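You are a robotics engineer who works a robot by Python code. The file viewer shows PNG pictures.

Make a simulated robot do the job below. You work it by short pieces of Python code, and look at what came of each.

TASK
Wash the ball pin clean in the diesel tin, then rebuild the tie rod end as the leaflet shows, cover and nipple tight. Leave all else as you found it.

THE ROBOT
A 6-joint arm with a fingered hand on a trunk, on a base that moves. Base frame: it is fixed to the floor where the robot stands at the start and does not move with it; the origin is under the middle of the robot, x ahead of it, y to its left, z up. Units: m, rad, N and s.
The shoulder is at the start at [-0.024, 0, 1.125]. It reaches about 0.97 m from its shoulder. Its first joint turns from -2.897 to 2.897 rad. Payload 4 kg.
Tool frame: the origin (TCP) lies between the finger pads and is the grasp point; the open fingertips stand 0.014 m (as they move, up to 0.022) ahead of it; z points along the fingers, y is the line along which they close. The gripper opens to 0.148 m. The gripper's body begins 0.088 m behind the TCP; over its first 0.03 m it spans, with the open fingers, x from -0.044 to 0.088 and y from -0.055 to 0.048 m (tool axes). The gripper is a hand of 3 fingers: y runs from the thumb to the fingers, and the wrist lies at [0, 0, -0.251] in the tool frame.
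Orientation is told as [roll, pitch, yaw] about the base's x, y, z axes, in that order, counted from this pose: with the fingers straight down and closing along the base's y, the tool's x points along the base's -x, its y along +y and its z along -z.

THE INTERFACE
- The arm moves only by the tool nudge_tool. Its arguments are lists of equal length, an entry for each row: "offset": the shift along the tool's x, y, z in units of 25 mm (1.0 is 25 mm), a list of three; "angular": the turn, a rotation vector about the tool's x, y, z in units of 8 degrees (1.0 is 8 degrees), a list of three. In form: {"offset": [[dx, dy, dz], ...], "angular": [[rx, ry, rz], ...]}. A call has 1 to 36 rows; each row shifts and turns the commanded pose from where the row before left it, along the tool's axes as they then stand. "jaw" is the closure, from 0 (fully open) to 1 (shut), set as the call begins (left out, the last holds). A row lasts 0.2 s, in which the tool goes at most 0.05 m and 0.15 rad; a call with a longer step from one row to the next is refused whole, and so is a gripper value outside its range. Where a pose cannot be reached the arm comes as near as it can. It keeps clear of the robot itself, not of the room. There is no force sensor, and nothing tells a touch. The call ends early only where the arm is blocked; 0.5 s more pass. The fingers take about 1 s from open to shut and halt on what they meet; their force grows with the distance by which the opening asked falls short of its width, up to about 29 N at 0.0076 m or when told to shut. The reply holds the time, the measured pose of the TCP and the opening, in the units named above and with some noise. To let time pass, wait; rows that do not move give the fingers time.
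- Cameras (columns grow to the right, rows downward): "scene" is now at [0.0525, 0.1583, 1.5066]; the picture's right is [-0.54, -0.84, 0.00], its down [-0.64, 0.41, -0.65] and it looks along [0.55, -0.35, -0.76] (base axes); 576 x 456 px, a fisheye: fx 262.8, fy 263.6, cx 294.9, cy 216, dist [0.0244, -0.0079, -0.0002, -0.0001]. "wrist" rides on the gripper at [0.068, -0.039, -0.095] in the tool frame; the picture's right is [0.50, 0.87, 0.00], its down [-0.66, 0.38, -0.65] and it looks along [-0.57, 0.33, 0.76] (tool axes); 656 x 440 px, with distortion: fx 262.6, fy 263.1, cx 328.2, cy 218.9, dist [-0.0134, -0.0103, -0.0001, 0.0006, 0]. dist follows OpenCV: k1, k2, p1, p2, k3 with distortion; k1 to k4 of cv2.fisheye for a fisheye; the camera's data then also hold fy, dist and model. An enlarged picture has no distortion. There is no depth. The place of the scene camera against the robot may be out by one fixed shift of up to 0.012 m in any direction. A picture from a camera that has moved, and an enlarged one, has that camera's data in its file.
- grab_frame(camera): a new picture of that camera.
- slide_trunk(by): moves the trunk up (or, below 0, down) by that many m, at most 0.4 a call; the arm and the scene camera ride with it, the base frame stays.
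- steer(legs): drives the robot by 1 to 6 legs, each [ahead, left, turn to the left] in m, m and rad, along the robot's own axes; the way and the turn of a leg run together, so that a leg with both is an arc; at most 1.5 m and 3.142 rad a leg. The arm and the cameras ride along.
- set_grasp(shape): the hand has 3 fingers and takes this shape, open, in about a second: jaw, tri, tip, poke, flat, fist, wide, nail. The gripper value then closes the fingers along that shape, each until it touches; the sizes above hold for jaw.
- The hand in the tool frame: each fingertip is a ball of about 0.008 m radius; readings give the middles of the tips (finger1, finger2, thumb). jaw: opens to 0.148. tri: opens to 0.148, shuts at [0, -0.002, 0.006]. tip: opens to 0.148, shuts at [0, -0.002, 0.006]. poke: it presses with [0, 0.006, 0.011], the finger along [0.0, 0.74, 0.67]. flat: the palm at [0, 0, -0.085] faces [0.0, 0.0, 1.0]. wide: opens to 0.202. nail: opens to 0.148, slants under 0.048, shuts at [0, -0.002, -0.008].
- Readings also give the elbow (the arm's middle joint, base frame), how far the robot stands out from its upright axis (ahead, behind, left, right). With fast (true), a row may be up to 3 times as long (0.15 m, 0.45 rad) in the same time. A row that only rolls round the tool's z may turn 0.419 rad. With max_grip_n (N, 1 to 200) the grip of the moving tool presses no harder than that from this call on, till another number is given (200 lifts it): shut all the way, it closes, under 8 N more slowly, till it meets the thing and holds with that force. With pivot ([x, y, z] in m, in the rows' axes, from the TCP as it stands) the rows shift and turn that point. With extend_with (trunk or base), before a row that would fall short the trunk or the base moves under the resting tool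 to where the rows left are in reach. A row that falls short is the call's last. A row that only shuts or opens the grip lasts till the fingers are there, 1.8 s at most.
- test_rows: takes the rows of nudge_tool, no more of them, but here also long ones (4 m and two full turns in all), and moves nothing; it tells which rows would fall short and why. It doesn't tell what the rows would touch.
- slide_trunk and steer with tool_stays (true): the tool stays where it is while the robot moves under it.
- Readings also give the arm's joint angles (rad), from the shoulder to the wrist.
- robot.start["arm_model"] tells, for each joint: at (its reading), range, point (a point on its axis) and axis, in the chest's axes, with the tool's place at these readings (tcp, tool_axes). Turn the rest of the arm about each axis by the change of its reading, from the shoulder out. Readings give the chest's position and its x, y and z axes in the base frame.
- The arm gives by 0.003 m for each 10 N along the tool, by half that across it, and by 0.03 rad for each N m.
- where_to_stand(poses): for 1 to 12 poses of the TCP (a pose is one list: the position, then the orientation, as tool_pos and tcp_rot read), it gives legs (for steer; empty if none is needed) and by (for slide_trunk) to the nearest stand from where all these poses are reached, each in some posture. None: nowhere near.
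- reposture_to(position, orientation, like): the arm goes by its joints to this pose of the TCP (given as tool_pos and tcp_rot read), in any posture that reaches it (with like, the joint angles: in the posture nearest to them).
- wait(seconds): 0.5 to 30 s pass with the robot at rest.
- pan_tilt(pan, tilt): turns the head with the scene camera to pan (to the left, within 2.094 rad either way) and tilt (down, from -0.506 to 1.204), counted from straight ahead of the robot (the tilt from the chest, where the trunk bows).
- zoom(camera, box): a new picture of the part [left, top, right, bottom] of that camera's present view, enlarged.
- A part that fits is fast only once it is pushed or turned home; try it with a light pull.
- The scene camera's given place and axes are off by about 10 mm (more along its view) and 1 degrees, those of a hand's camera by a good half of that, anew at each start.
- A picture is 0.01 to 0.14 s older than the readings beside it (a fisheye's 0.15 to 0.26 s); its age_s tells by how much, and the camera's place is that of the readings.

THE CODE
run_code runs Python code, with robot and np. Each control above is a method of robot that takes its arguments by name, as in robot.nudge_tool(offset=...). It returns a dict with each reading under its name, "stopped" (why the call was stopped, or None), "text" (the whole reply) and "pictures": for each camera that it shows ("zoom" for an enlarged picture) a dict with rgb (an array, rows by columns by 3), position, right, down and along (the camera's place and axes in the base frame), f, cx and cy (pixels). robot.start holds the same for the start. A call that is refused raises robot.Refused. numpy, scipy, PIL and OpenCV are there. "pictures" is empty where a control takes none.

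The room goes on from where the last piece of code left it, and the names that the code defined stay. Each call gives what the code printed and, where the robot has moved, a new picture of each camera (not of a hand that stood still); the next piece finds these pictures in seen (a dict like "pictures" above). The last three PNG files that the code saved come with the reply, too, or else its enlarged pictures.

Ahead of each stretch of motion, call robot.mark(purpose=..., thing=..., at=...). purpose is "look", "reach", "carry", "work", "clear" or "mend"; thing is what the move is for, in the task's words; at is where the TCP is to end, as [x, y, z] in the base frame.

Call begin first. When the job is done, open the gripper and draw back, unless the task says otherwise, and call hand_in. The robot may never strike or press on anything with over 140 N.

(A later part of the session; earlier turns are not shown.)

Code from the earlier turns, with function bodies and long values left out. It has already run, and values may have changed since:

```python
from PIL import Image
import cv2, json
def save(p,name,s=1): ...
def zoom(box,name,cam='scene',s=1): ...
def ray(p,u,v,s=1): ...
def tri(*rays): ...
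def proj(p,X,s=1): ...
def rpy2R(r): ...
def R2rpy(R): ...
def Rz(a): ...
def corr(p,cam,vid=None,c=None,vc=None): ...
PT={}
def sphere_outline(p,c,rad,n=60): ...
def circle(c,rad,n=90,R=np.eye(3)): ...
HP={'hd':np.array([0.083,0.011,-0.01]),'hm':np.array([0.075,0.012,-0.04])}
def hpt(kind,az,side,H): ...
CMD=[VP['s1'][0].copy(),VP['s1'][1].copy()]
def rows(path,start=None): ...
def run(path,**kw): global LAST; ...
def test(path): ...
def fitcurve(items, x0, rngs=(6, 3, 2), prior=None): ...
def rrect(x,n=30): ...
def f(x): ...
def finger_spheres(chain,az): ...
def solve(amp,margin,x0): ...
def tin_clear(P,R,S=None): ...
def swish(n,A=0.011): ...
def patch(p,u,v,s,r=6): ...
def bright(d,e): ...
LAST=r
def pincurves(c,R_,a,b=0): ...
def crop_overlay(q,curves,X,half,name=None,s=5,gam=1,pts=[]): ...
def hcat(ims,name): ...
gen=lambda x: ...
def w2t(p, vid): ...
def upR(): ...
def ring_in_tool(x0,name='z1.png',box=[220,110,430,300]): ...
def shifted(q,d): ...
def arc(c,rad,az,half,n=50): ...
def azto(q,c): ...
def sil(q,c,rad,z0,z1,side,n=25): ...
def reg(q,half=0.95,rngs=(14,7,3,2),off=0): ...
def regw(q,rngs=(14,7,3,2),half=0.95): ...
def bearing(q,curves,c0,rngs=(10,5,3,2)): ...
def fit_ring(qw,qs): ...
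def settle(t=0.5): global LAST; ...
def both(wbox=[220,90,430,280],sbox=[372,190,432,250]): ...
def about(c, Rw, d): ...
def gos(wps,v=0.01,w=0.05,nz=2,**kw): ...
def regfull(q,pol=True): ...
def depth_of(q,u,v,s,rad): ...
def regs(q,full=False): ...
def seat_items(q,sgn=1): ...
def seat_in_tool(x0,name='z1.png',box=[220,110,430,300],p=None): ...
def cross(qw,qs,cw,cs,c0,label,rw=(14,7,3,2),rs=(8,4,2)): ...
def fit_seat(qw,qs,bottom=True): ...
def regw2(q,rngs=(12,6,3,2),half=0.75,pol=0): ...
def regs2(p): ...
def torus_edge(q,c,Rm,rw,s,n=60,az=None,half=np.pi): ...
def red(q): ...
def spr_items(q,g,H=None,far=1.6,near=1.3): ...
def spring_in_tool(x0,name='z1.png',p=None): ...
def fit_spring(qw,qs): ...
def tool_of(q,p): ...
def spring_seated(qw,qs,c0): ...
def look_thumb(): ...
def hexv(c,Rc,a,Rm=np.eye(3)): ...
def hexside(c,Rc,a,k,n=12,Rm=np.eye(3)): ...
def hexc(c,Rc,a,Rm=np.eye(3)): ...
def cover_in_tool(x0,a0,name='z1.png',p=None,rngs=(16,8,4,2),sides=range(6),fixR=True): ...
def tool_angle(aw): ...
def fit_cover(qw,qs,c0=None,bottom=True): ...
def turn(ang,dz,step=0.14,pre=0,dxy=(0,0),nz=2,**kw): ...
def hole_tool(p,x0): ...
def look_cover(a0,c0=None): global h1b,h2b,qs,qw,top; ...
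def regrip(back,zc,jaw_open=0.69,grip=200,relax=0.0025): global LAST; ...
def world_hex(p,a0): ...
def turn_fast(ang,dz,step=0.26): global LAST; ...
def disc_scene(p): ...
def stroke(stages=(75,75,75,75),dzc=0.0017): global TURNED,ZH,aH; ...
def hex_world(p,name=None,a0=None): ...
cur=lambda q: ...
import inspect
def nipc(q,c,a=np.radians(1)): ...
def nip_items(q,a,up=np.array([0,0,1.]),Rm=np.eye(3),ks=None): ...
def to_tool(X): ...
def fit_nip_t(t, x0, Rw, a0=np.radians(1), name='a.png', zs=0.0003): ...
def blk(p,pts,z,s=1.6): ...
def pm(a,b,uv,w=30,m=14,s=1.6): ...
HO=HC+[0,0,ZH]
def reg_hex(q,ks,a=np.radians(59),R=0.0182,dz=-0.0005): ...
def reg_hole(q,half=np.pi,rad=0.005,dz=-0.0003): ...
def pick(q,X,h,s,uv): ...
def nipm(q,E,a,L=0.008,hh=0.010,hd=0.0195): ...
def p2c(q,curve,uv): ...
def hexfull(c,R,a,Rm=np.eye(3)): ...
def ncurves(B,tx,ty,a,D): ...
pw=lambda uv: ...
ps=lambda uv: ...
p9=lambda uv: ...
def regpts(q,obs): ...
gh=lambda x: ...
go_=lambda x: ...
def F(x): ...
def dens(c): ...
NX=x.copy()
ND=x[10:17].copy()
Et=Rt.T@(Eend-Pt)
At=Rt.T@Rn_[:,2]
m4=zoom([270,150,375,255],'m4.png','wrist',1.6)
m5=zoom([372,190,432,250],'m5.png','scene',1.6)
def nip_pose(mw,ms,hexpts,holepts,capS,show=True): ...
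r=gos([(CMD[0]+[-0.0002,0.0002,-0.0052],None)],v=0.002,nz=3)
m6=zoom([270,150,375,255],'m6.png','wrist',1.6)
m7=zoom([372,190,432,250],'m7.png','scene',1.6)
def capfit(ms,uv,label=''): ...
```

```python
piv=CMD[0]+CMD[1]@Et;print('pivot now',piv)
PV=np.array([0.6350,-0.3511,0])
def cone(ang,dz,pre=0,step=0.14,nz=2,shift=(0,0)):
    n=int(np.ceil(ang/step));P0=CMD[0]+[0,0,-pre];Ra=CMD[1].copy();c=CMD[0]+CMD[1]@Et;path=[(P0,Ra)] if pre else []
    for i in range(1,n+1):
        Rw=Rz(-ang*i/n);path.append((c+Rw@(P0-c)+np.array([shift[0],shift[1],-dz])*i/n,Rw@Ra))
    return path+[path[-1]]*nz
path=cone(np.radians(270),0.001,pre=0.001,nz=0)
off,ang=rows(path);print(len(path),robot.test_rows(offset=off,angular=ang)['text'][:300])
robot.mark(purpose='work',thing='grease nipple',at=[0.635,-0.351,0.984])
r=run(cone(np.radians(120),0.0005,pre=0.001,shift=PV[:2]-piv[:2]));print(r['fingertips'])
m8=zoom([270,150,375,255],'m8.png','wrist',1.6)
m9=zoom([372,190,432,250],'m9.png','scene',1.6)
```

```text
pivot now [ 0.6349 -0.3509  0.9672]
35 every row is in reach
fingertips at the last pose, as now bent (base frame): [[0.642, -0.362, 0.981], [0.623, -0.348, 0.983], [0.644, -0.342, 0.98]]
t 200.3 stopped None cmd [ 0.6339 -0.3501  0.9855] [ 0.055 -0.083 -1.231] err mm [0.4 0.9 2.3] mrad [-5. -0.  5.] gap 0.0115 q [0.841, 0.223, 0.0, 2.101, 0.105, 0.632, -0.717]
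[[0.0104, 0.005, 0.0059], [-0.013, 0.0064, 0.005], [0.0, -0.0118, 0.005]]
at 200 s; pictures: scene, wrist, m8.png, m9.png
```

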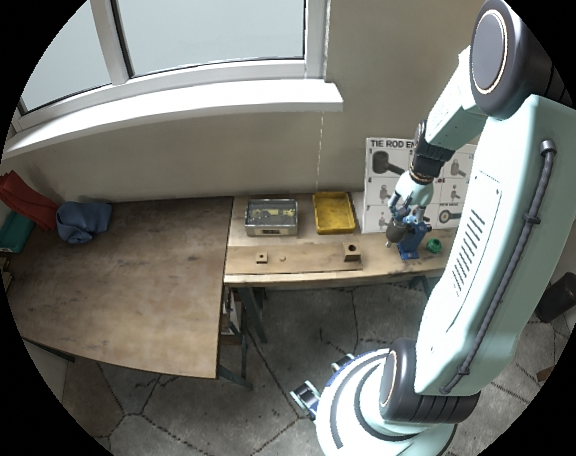

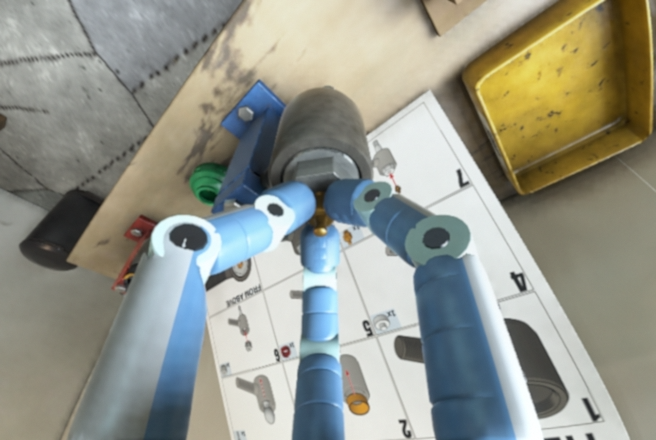

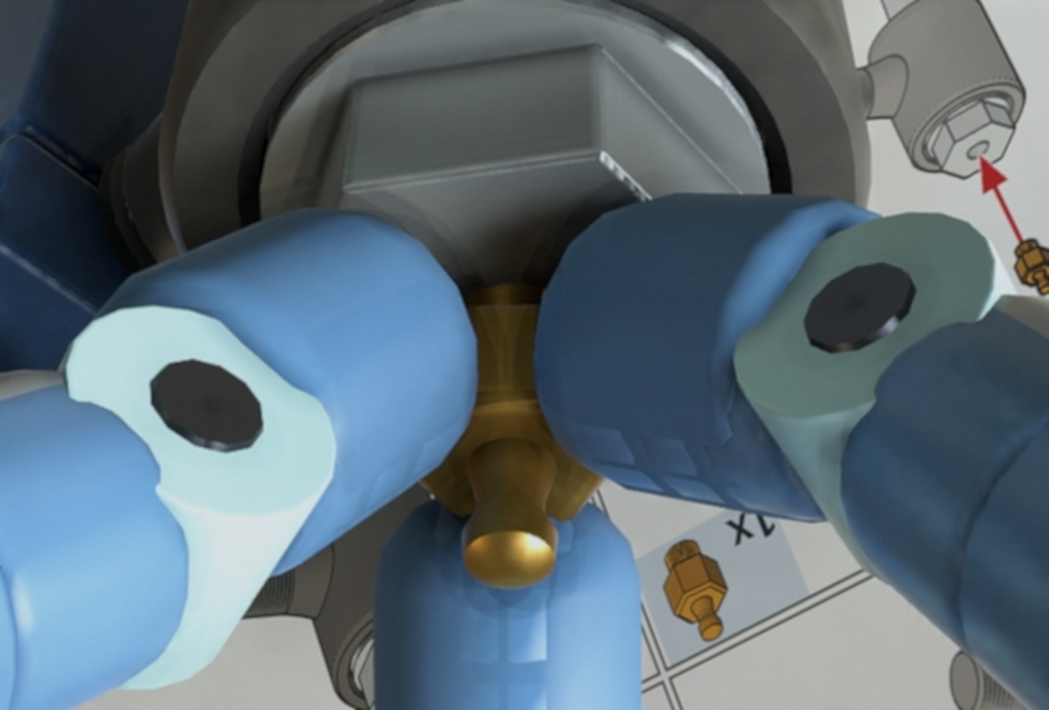

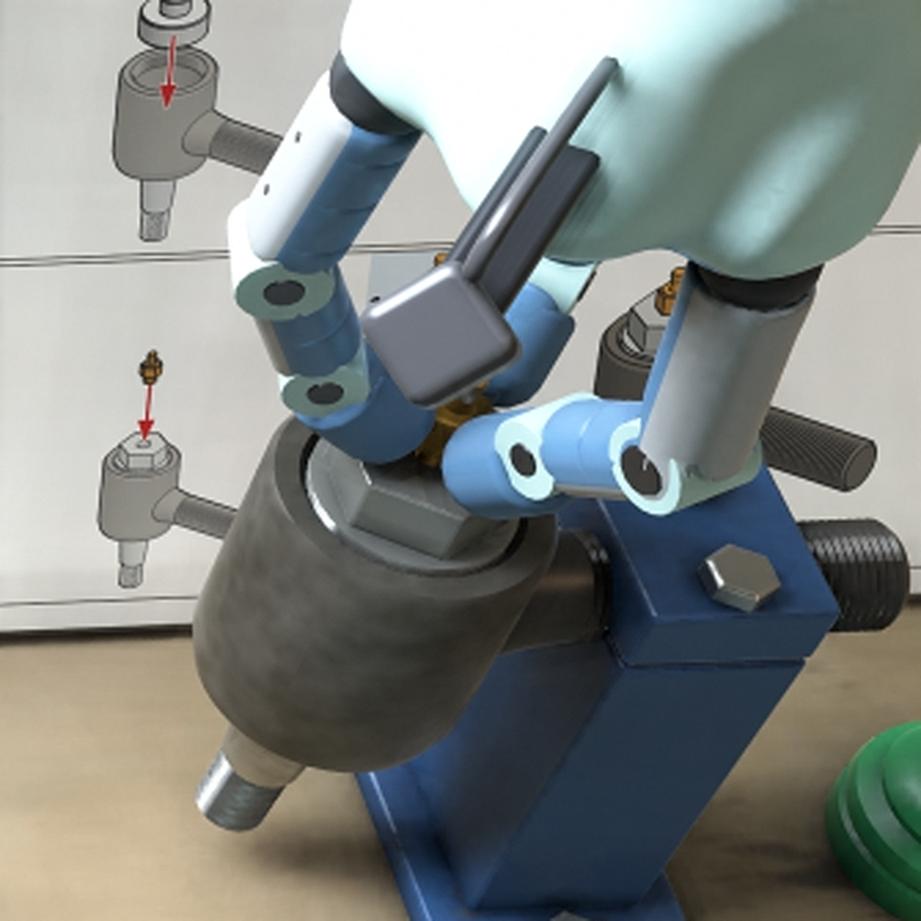

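```python
print({k:v.round(3) for k,v in PT.items() if v[0]>0.7})
w=corr(seen['wrist'],'w');s_=corr(seen['scene'],'s')
# leaflet corners: lower left, upper left
for a_,b_ in (((429,90),(362.5,233)),):
    print(tri(ray(w,*a_),ray(s_,*b_)))
for a_,b_ in (((470,340),(384,178)),):
    pass
save(seen['wrist'],'a.png',2)
z=zoom([350,125,450,245],'b.png','scene',1.5)
```

```text
{'sill': array([ 0.775, -0.176,  1.229]), 'leaf_tl': array([ 0.846, -0.274,  1.087]), 'tin_bl': array([0.801, 0.085, 0.881]), 'tin_br': array([ 0.802, -0.069,  0.879]), 'ballh1': array([0.753, 0.001, 0.908]), 'hubA': array([0.72 , 0.028, 0.917]), 'hubB': array([ 0.724, -0.025,  0.919]), 'hubC': array([0.705, 0.035, 0.947])}
(array([ 0.6979, -0.279 ,  0.8291]), [0.00030996479629014307, 0.00030996479629003004])
at 200 s; pictures: a.png, b.png
```

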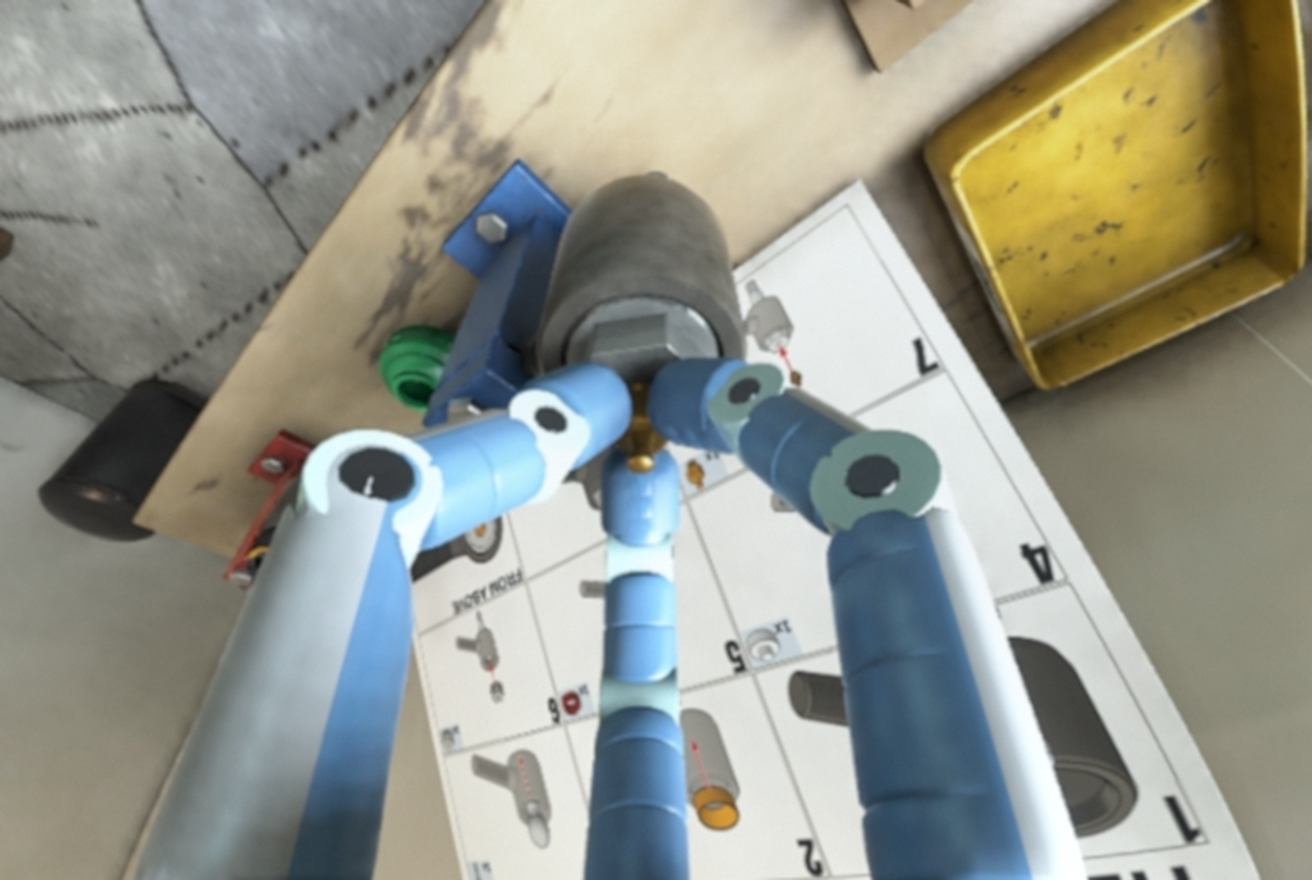

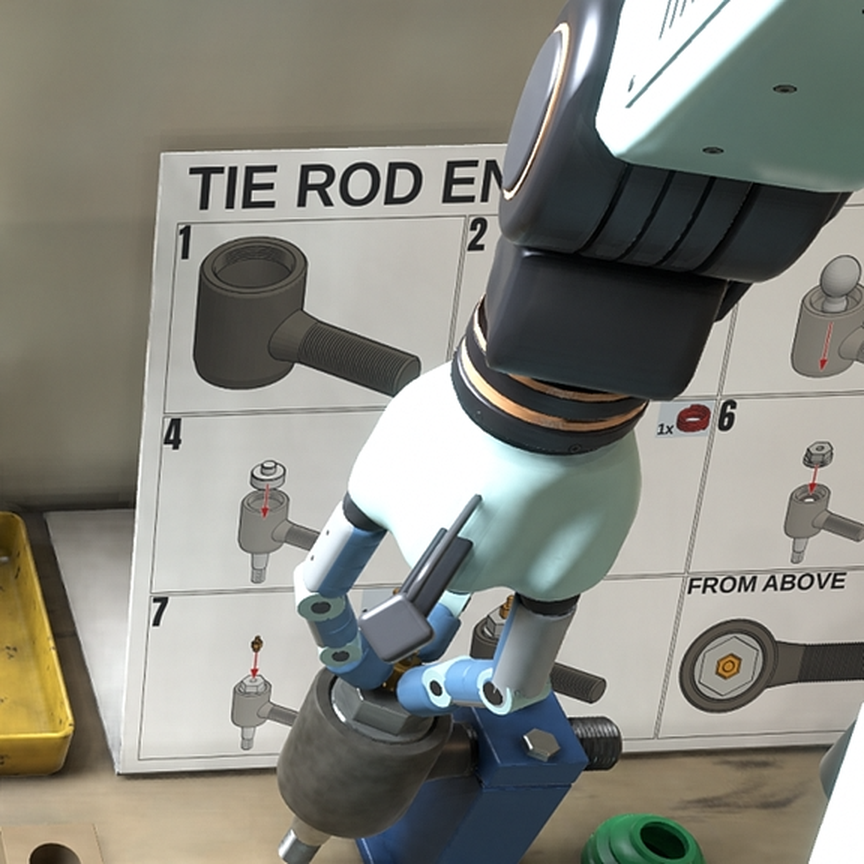

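```python
path=cone(np.radians(180),0.0007)
off,ang=rows(path);txt=robot.test_rows(offset=off,angular=ang)['text'];print(txt[:100])
if txt.startswith('every'):
    r=run(path);print(r['fingertips'])
m10=zoom([270,150,375,255],'m10.png','wrist',1.6)
m11=zoom([372,190,432,250],'m11.png','scene',1.6)
```

```text
every row is in reach
fingertips at the last pose, as now bent (base frame): [[0.635, -0.363, 0.981]
t 205.8 stopped None cmd [ 0.6361 -0.3521  0.9848] [ 0.055 -0.083  1.91 ] err mm [0.7 0.9 3. ] mrad [ 1. -1.  2.] gap 0.0115 q [0.885, 0.335, 0.0, 1.927, 0.171, 0.897, 2.346]
[[0.0104, 0.005, 0.0059], [-0.013, 0.0064, 0.005], [0.0, -0.0118, 0.005]]
at 206 s; pictures: scene, wrist, m10.png, m11.png
```

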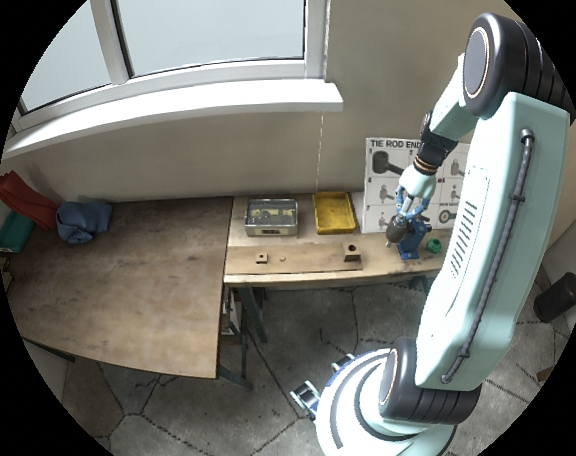

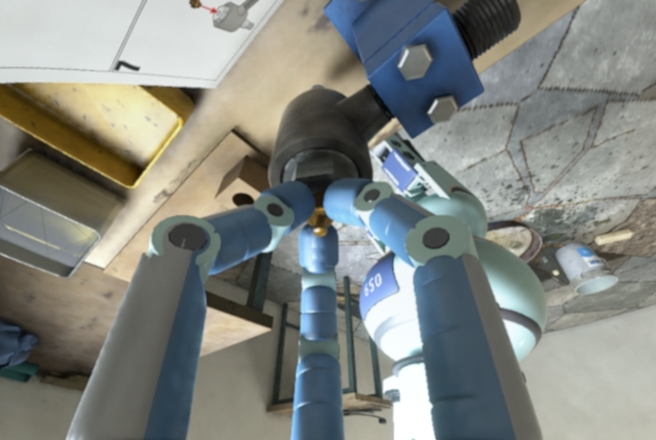

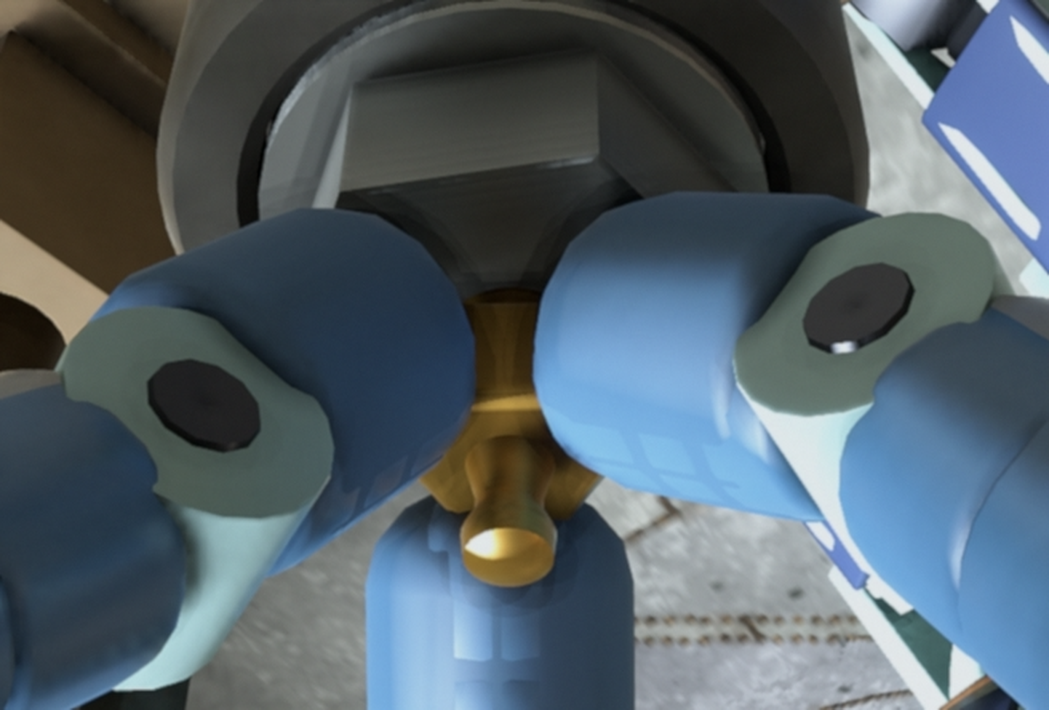

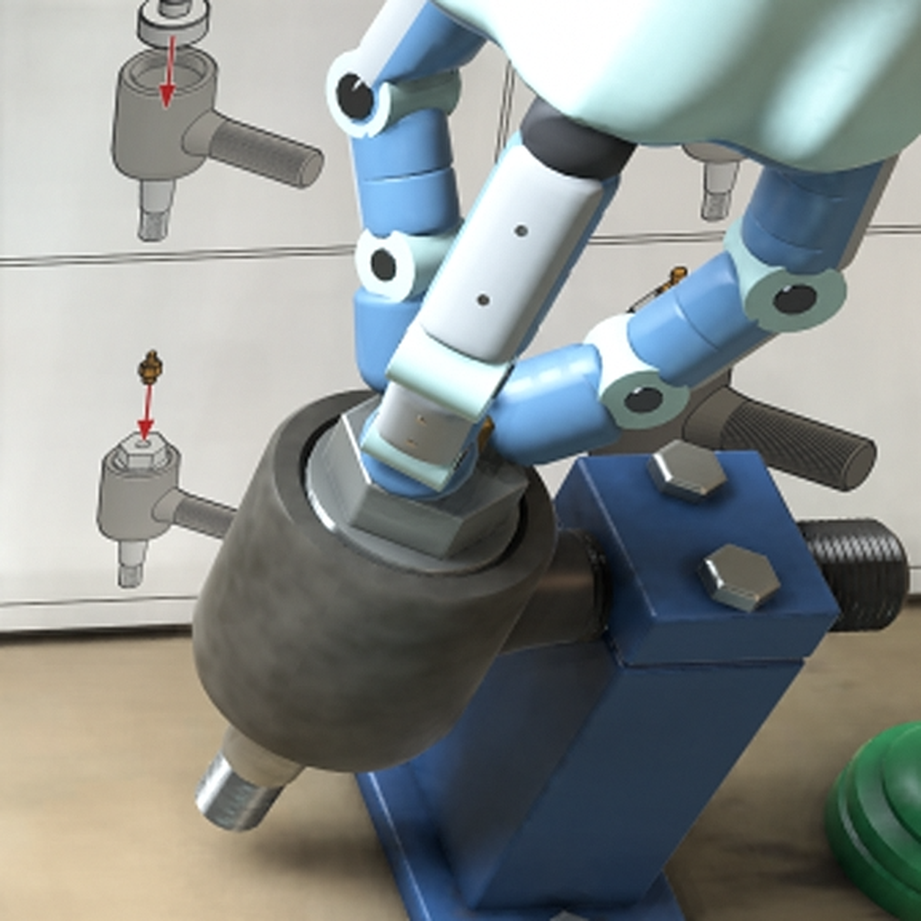

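```python
robot.mark(purpose='reach',thing='grease nipple',at=[0.635,-0.351,0.9855])
def rollback(back,z_up,z_dn,jaw=0.80,relax=0.0012,yaw0=None):
    global LAST
    if relax: run([(CMD[0]+[0,0,relax],CMD[1].copy())])
    Ra=rpy2R((0,0,R2rpy(CMD[1])[2] if yaw0 is None else yaw0));P1=np.array([0.6349,-0.351,z_up]);n=int(np.ceil((back-0.1)/0.38))
    path=[(CMD[0].copy(),CMD[1].copy()),(P1,Ra)]+[(P1,Rz((back-0.1)*i/n)@Ra) for i in range(1,n+1)]
    Pe=np.array([0.6349,-0.351,z_dn]);path+=[(Pe,Rz(back)@Ra)]*2
    off,ang=rows(path)
    for i in range(2,2+n): off[i]=[0.,0.,0.];ang[i]=[0.,0.,ang[i][2]]
    LAST=robot.nudge_tool(offset=off,angular=ang,jaw=jaw);CMD[0],CMD[1]=path[-1][0].copy(),path[-1][1].copy()
    print('back',LAST['stopped'],LAST['time'],LAST['joint angles'],(np.array(LAST['tool_pos'])-CMD[0])*1000,LAST['tcp_rot'],LAST['finger_gap'],LAST['fingertips'])
rollback(np.radians(300),0.9872,0.9848,relax=0.0016)
m12=zoom([270,150,375,255],'m12.png','wrist',1.6)
m13=zoom([372,190,432,250],'m13.png','scene',1.6)
```

```text
t 206.5 stopped None cmd [ 0.6361 -0.3521  0.9864] [ 0.055 -0.083  1.91 ] err mm [0.7 0.9 1.7] mrad [ 1. -1.  2.] gap 0.0115 q [0.885, 0.333, 0.0, 1.927, 0.169, 0.899, 2.344]
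back None 211.1 [0.862, 0.276, 0.0, 2.016, 0.14, 0.768, -2.852] [1.3 0.6 1.5] [-0.001, 0.004, 0.866] 0.0311 [[0.0202, 0.0108, 0.0054], [-0.0201, 0.0116, 0.0048], [0.0001, -0.0225, 0.0067]]
at 211 s; pictures: scene, wrist, m12.png, m13.png
```

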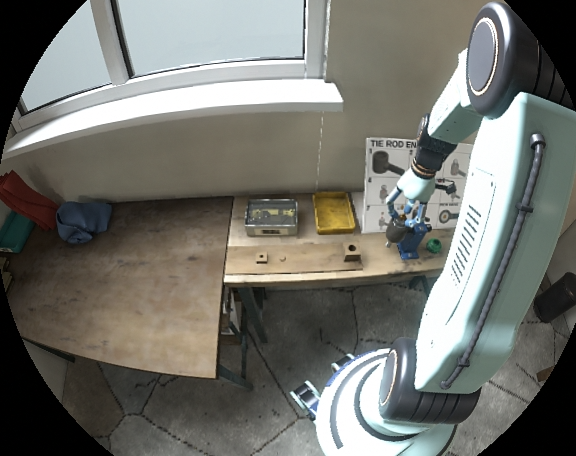

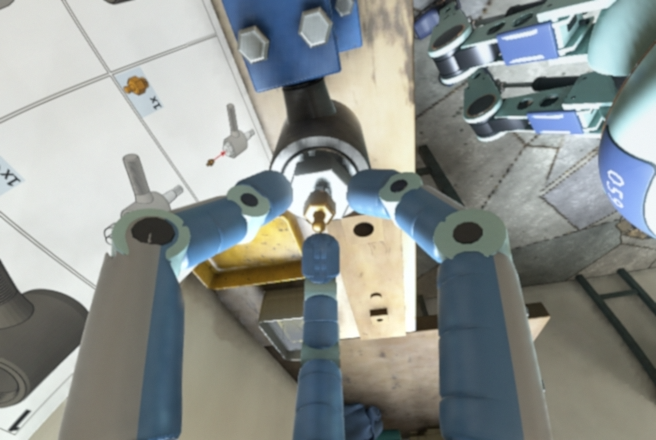

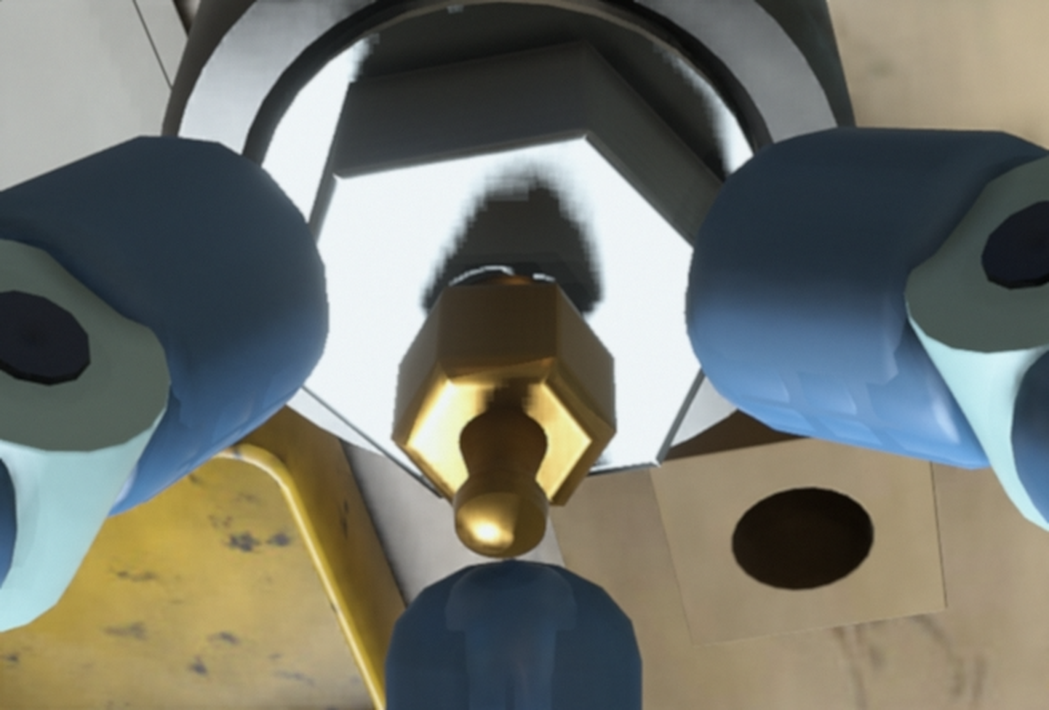

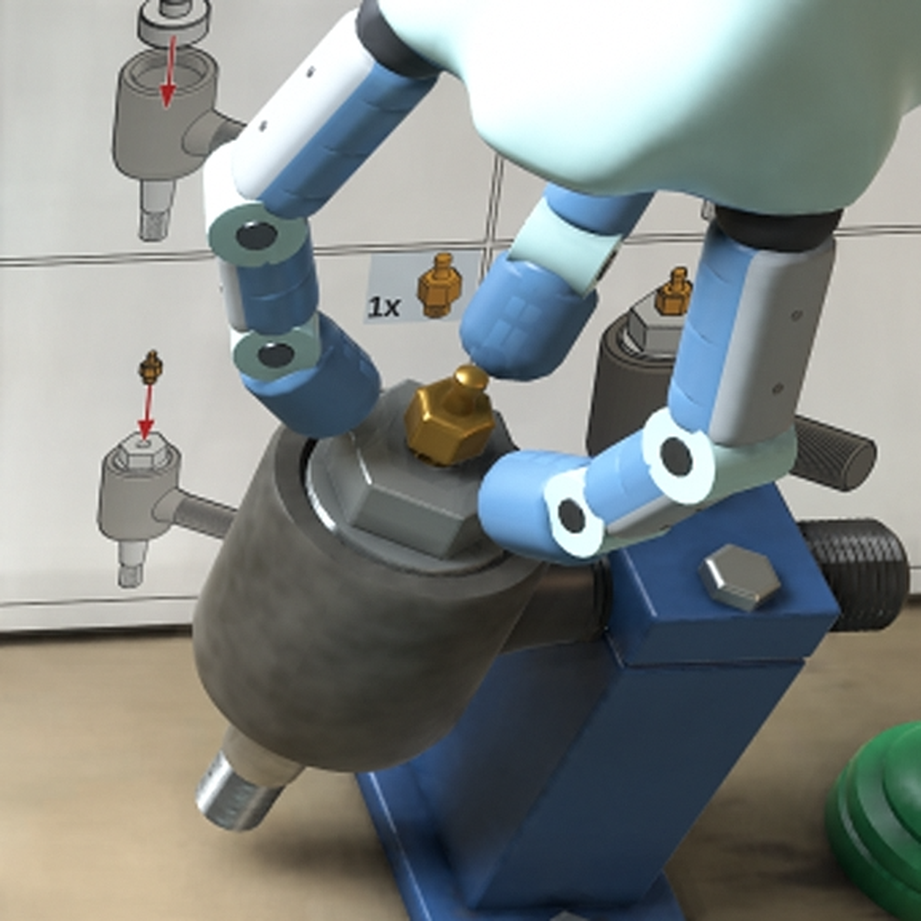

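```python
def qsc(ms): return shifted(regs2(ms),-np.array([0.00008,-0.00011,0.00013]))
def nip_show(mw,ms,hexpts,holepts,g,a,name='a.png'):
    qw=regpts(corr(mw,'w'),[(gh,p9(u)) for u in hexpts]+[(go_,p9(u)) for u in holepts]);qs=qsc(ms)
    c=ncurves(HO+[0,0,g],0,0,a,ND)
    hcat([crop_overlay(q,[circle(HO-[0,0,0.0003],0.005)]+[dens(c[k]) for k in('base','top','neck','cap')],HO+[0,0,0.011],h,s=s_,gam=0.7) for q,h,s_ in((qw,112,4),(qs,45,10))],name)
    print('tool-HO',((tool_of(qw,mw)[0]-HO)*1000).round(2));return qw,qs
qw,qs=nip_show(m12,m13,[(350,176),(470,157),(575,139),(330,205),(610,166),(685,241),(640,464),(680,420),(340,418)],[(460,281),(500,273),(540,280)],0.003,np.radians(-8))
hcat([crop_overlay(qsc(m),[],HO+[0,0,0.011],45,s=9,gam=0.7,pts=[HO+[0,0,0.0214]]) for m in (m7,m13)],'b.png')
```

```text
reg [ 1.72  0.39  0.66 29.08  0.22] [ 0.7 -0.4 -0.4 -1.1 -0.7 -0.6 -1.   2.3  1.4  2.7 -0.2  0.5 -0.3  0.6  0.2]
regs2 [-0.54  0.01 -0.47] 5 [0.08 0.11]
tool-HO [-0.45  0.54 17.08]
regs2 [-0.6   0.28 -0.53] 5 [0.14 0.12]
regs2 [-0.54  0.01 -0.47] 5 [0.08 0.11]
at 211 s; pictures: a.png, b.png
```

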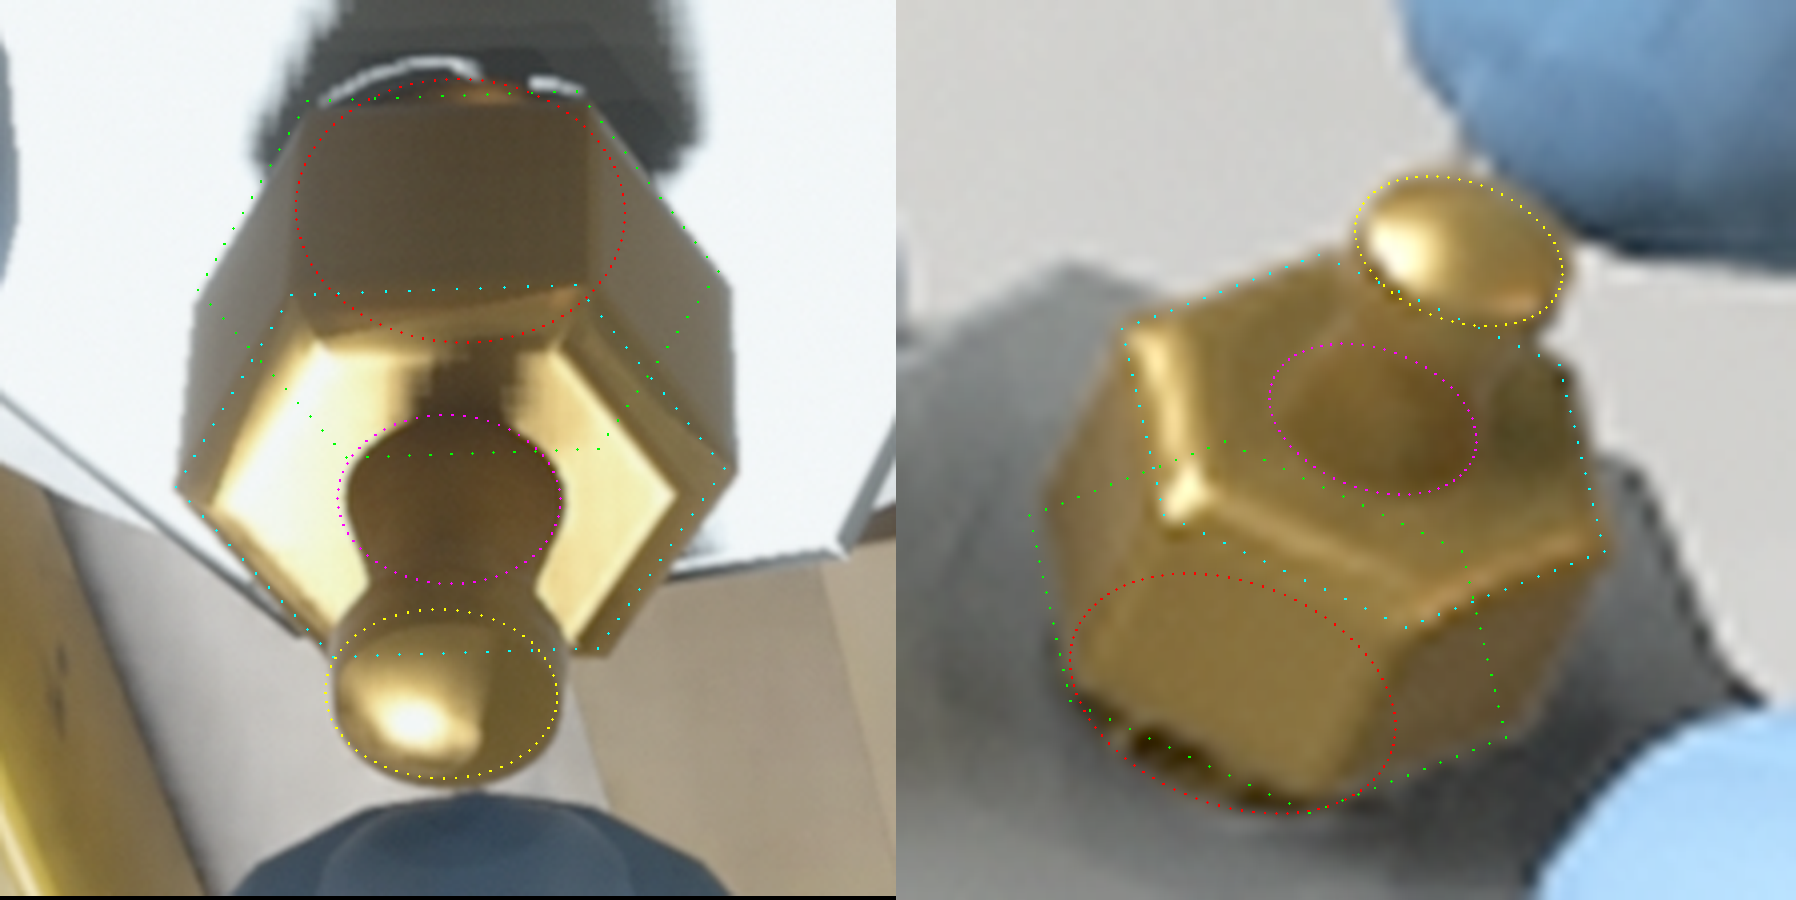

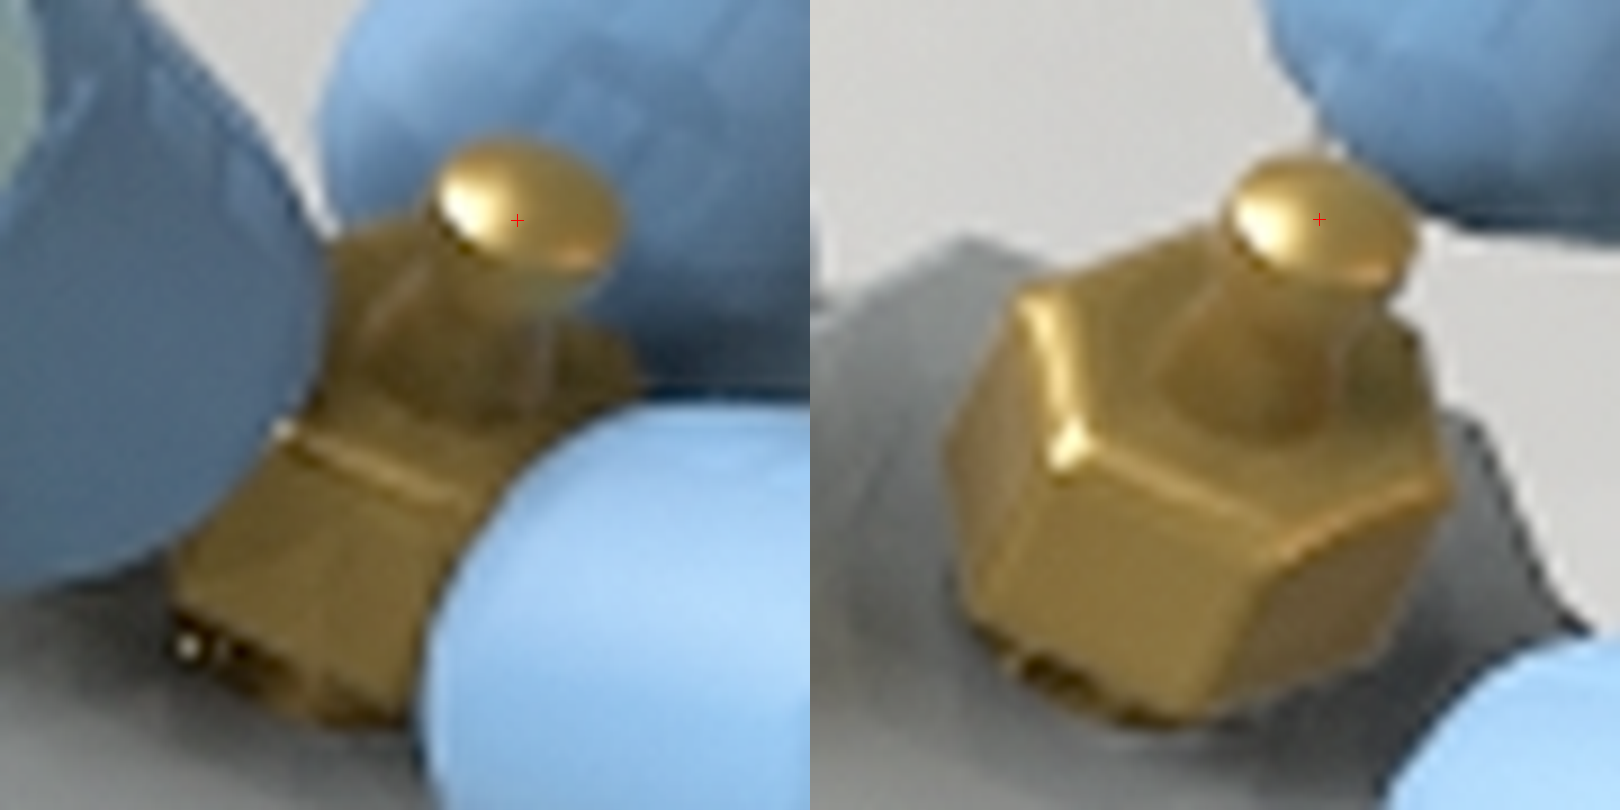

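```python
g=robot.grab_frame(camera='wrist');print(g['text'][:400])
print((tool_of(corr(m12,'w'),m12)[0]-HO)*1000)
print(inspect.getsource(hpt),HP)
def tipshow(ms,Pt,Rt,tips,name='a.png'):
    qs=qsc(ms);crop_overlay(qs,[sphere_outline(qs,Pt+Rt@np.array(t_),0.008) for t_ in tips],HO+[0,0,0.011],130,s=4,name=name)
Pt,Rt=tool_of(qw,m12);tipshow(m13,Pt,Rt,LAST['fingertips'])
```

```text
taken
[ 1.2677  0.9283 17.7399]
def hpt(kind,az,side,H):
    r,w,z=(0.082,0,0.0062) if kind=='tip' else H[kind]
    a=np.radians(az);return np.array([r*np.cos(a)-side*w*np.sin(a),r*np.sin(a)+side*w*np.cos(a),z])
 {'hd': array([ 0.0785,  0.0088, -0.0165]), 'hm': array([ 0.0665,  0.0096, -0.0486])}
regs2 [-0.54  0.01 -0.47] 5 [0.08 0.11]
at 211 s; pictures: a.png
```

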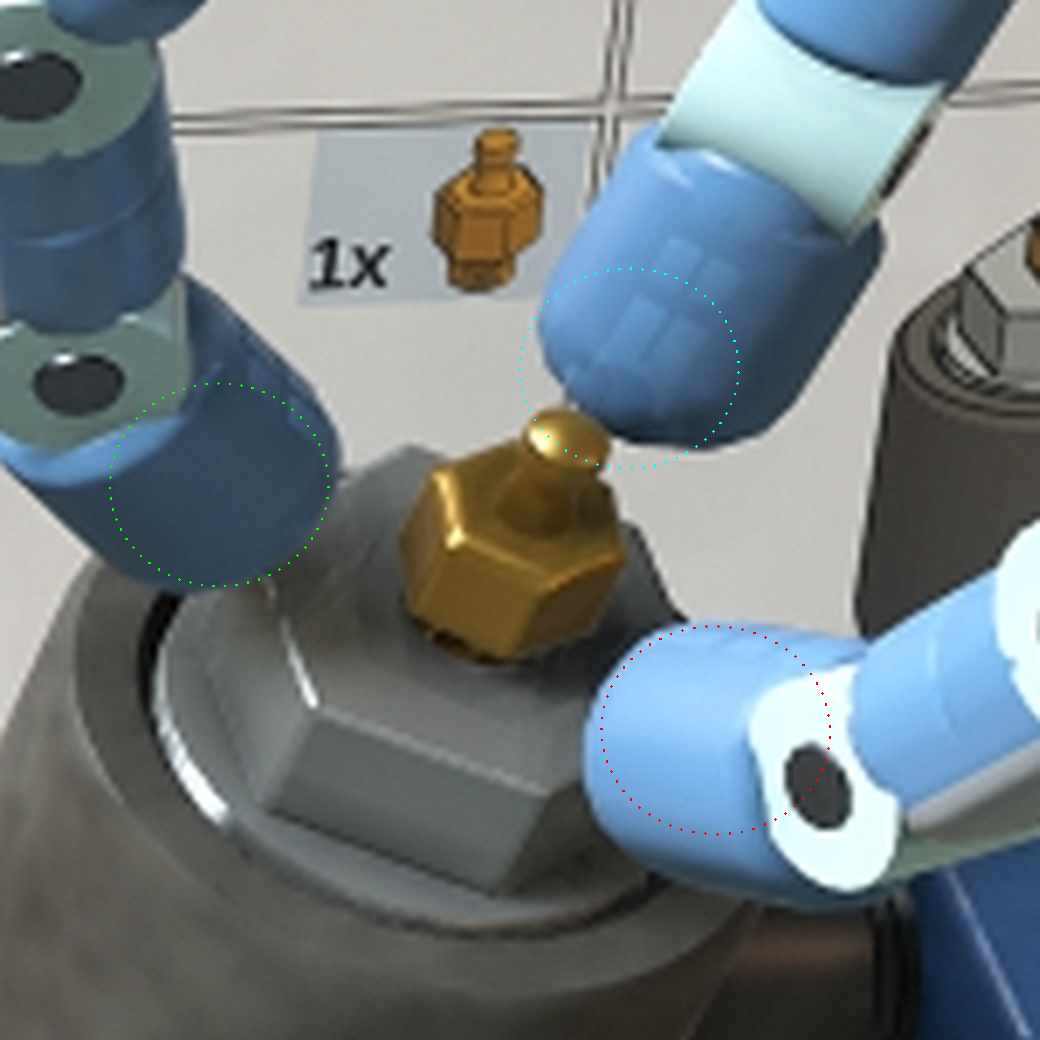

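```python
robot.mark(purpose='work',thing='grease nipple',at=[0.635,-0.351,0.984])
P=np.array([0.6349,-0.351,0.9833])
r=run([(P,CMD[1].copy())]*4,jaw=1.0,max_grip_n=12);print(r['fingertips'])
k0=zoom([270,150,375,255],'k0.png','wrist',1.0)
r=turn_fast(np.radians(300),0.0006)
k1=zoom([270,150,375,255],'k1.png','wrist',1.0)
hcat([Image.fromarray(p['rgb']) for p in (k0,k1)],'a.png')
```

```text
t 212.3 stopped None cmd [ 0.6349 -0.351   0.9833] [0.    0.    0.863] err mm [-0.4  1.   2.6] mrad [-2.  2. -0.] gap 0.0107 q [0.862, 0.279, 0.0, 2.018, 0.141, 0.763, -2.848]
[[0.011, 0.0059, 0.0073], [-0.0123, 0.0073, 0.0065], [-0.0007, -0.0143, 0.0057]]
t 217.1 None err [ 0.3 -0.1  2.1] mrad [ 0. -1. -5.] gap 0.0118 q7 2.386 [[0.0108, 0.0062, 0.0053], [-0.0118, 0.0058, 0.0052], [0.0002, -0.0131, 0.0053]]
at 217 s; pictures: scene, wrist, k0.png, k1.png, a.png
```

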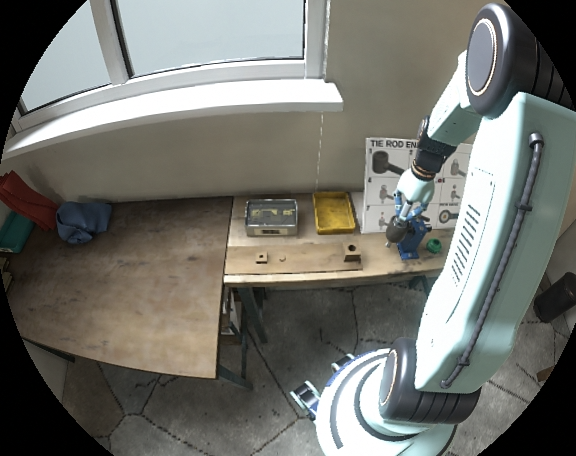

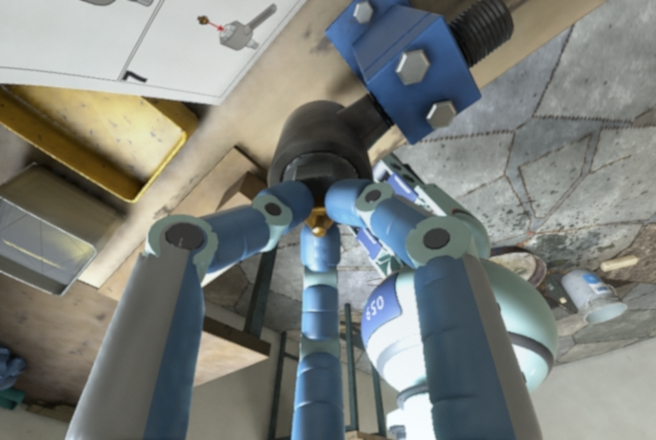

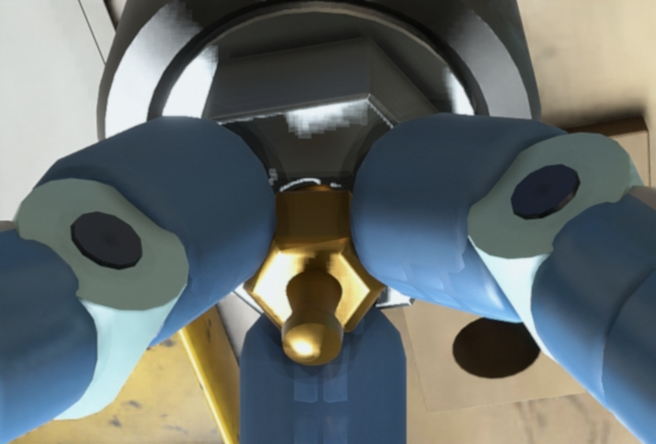

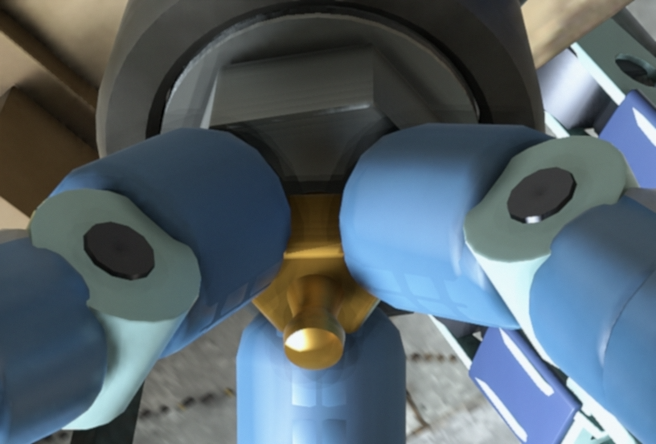

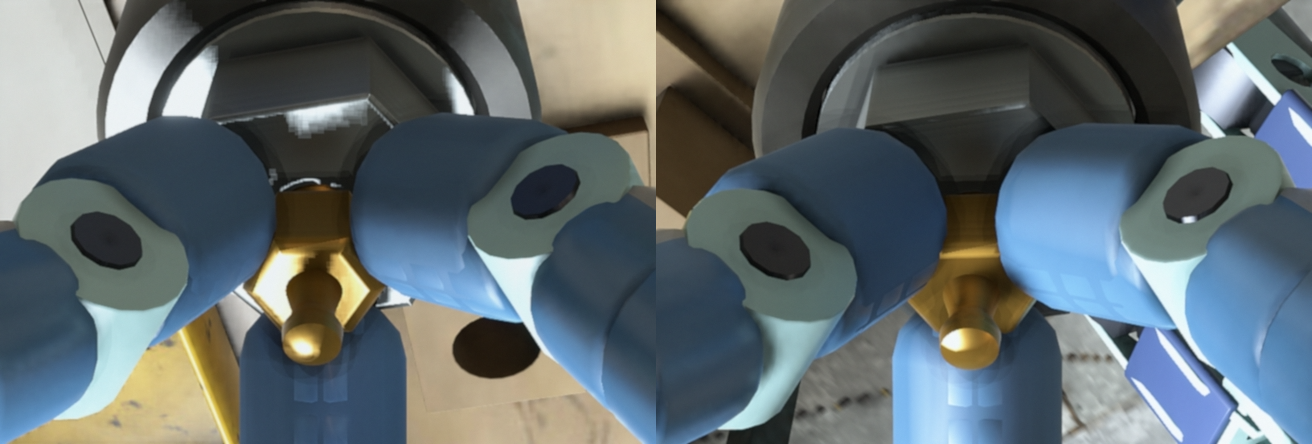

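```python
robot.mark(purpose='reach',thing='grease nipple',at=[0.635,-0.351,0.9845])
rollback(np.radians(300),0.9845,0.9828,relax=0)
m14=zoom([270,150,375,255],'m14.png','wrist',1.6)
m15=robot.zoom(camera='scene',box=[372,190,432,250])['pictures']['zoom']
def gap_s(ms,g0,a0=np.radians(-8),show=True):
    qs=qsc(ms)
    ref=qsc(m13);X=HO+[0,0,0.0032+0.0135]
    gr=lambda a:cv2.cvtColor(a['rgb'],cv2.COLOR_RGB2GRAY).astype(np.float32)
    def patch(q,X,w=14,up=4):
        u=proj(q,X)[0];M=np.float32([[1/up,0,u[0]-w],[0,1/up,u[1]-w]]);return cv2.warpAffine(gr(q),M,(2*w*up,2*w*up),flags=cv2.INTER_CUBIC|cv2.WARP_INVERSE_MAP)
    X=HO+[0,0,0.0032+0.016]
    T=patch(ref,X,9);gs=np.arange(-0.001,0.0045,0.00005);sc=[cv2.matchTemplate(patch(qs,X+[0,0,g-0.0032],9),T,cv2.TM_CCOEFF_NORMED)[0,0] for g in gs]
    g=gs[np.argmax(sc)];print('gap mm',round(g*1000,2),'score',round(float(max(sc)),2))
    c=ncurves(HO+[0,0,g],0,0,a0,ND)
    if show: crop_overlay(qs,[dens(c[k]) for k in('base','top','cap')],HO+[0,0,0.008],70,s=7,name='a.png')
    return g
gap_s(m15,0.0024)
```

```text
back None 221.5 [0.866, 0.284, 0.0, 2.014, 0.15, 0.766, -2.859] [0.2 0.1 2.1] [0.003, -0.003, 0.864] 0.0317 [[0.0196, 0.0118, 0.0052], [-0.02, 0.0103, 0.006], [-0.0001, -0.0231, 0.0049]]
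regs2 [-0.55  0.28 -0.48] 5 [0.06 0.11]
regs2 [-0.54  0.01 -0.47] 5 [0.08 0.11]
gap mm 2.35 score 0.99
at 222 s; pictures: scene, wrist, m14.png, a.png
```

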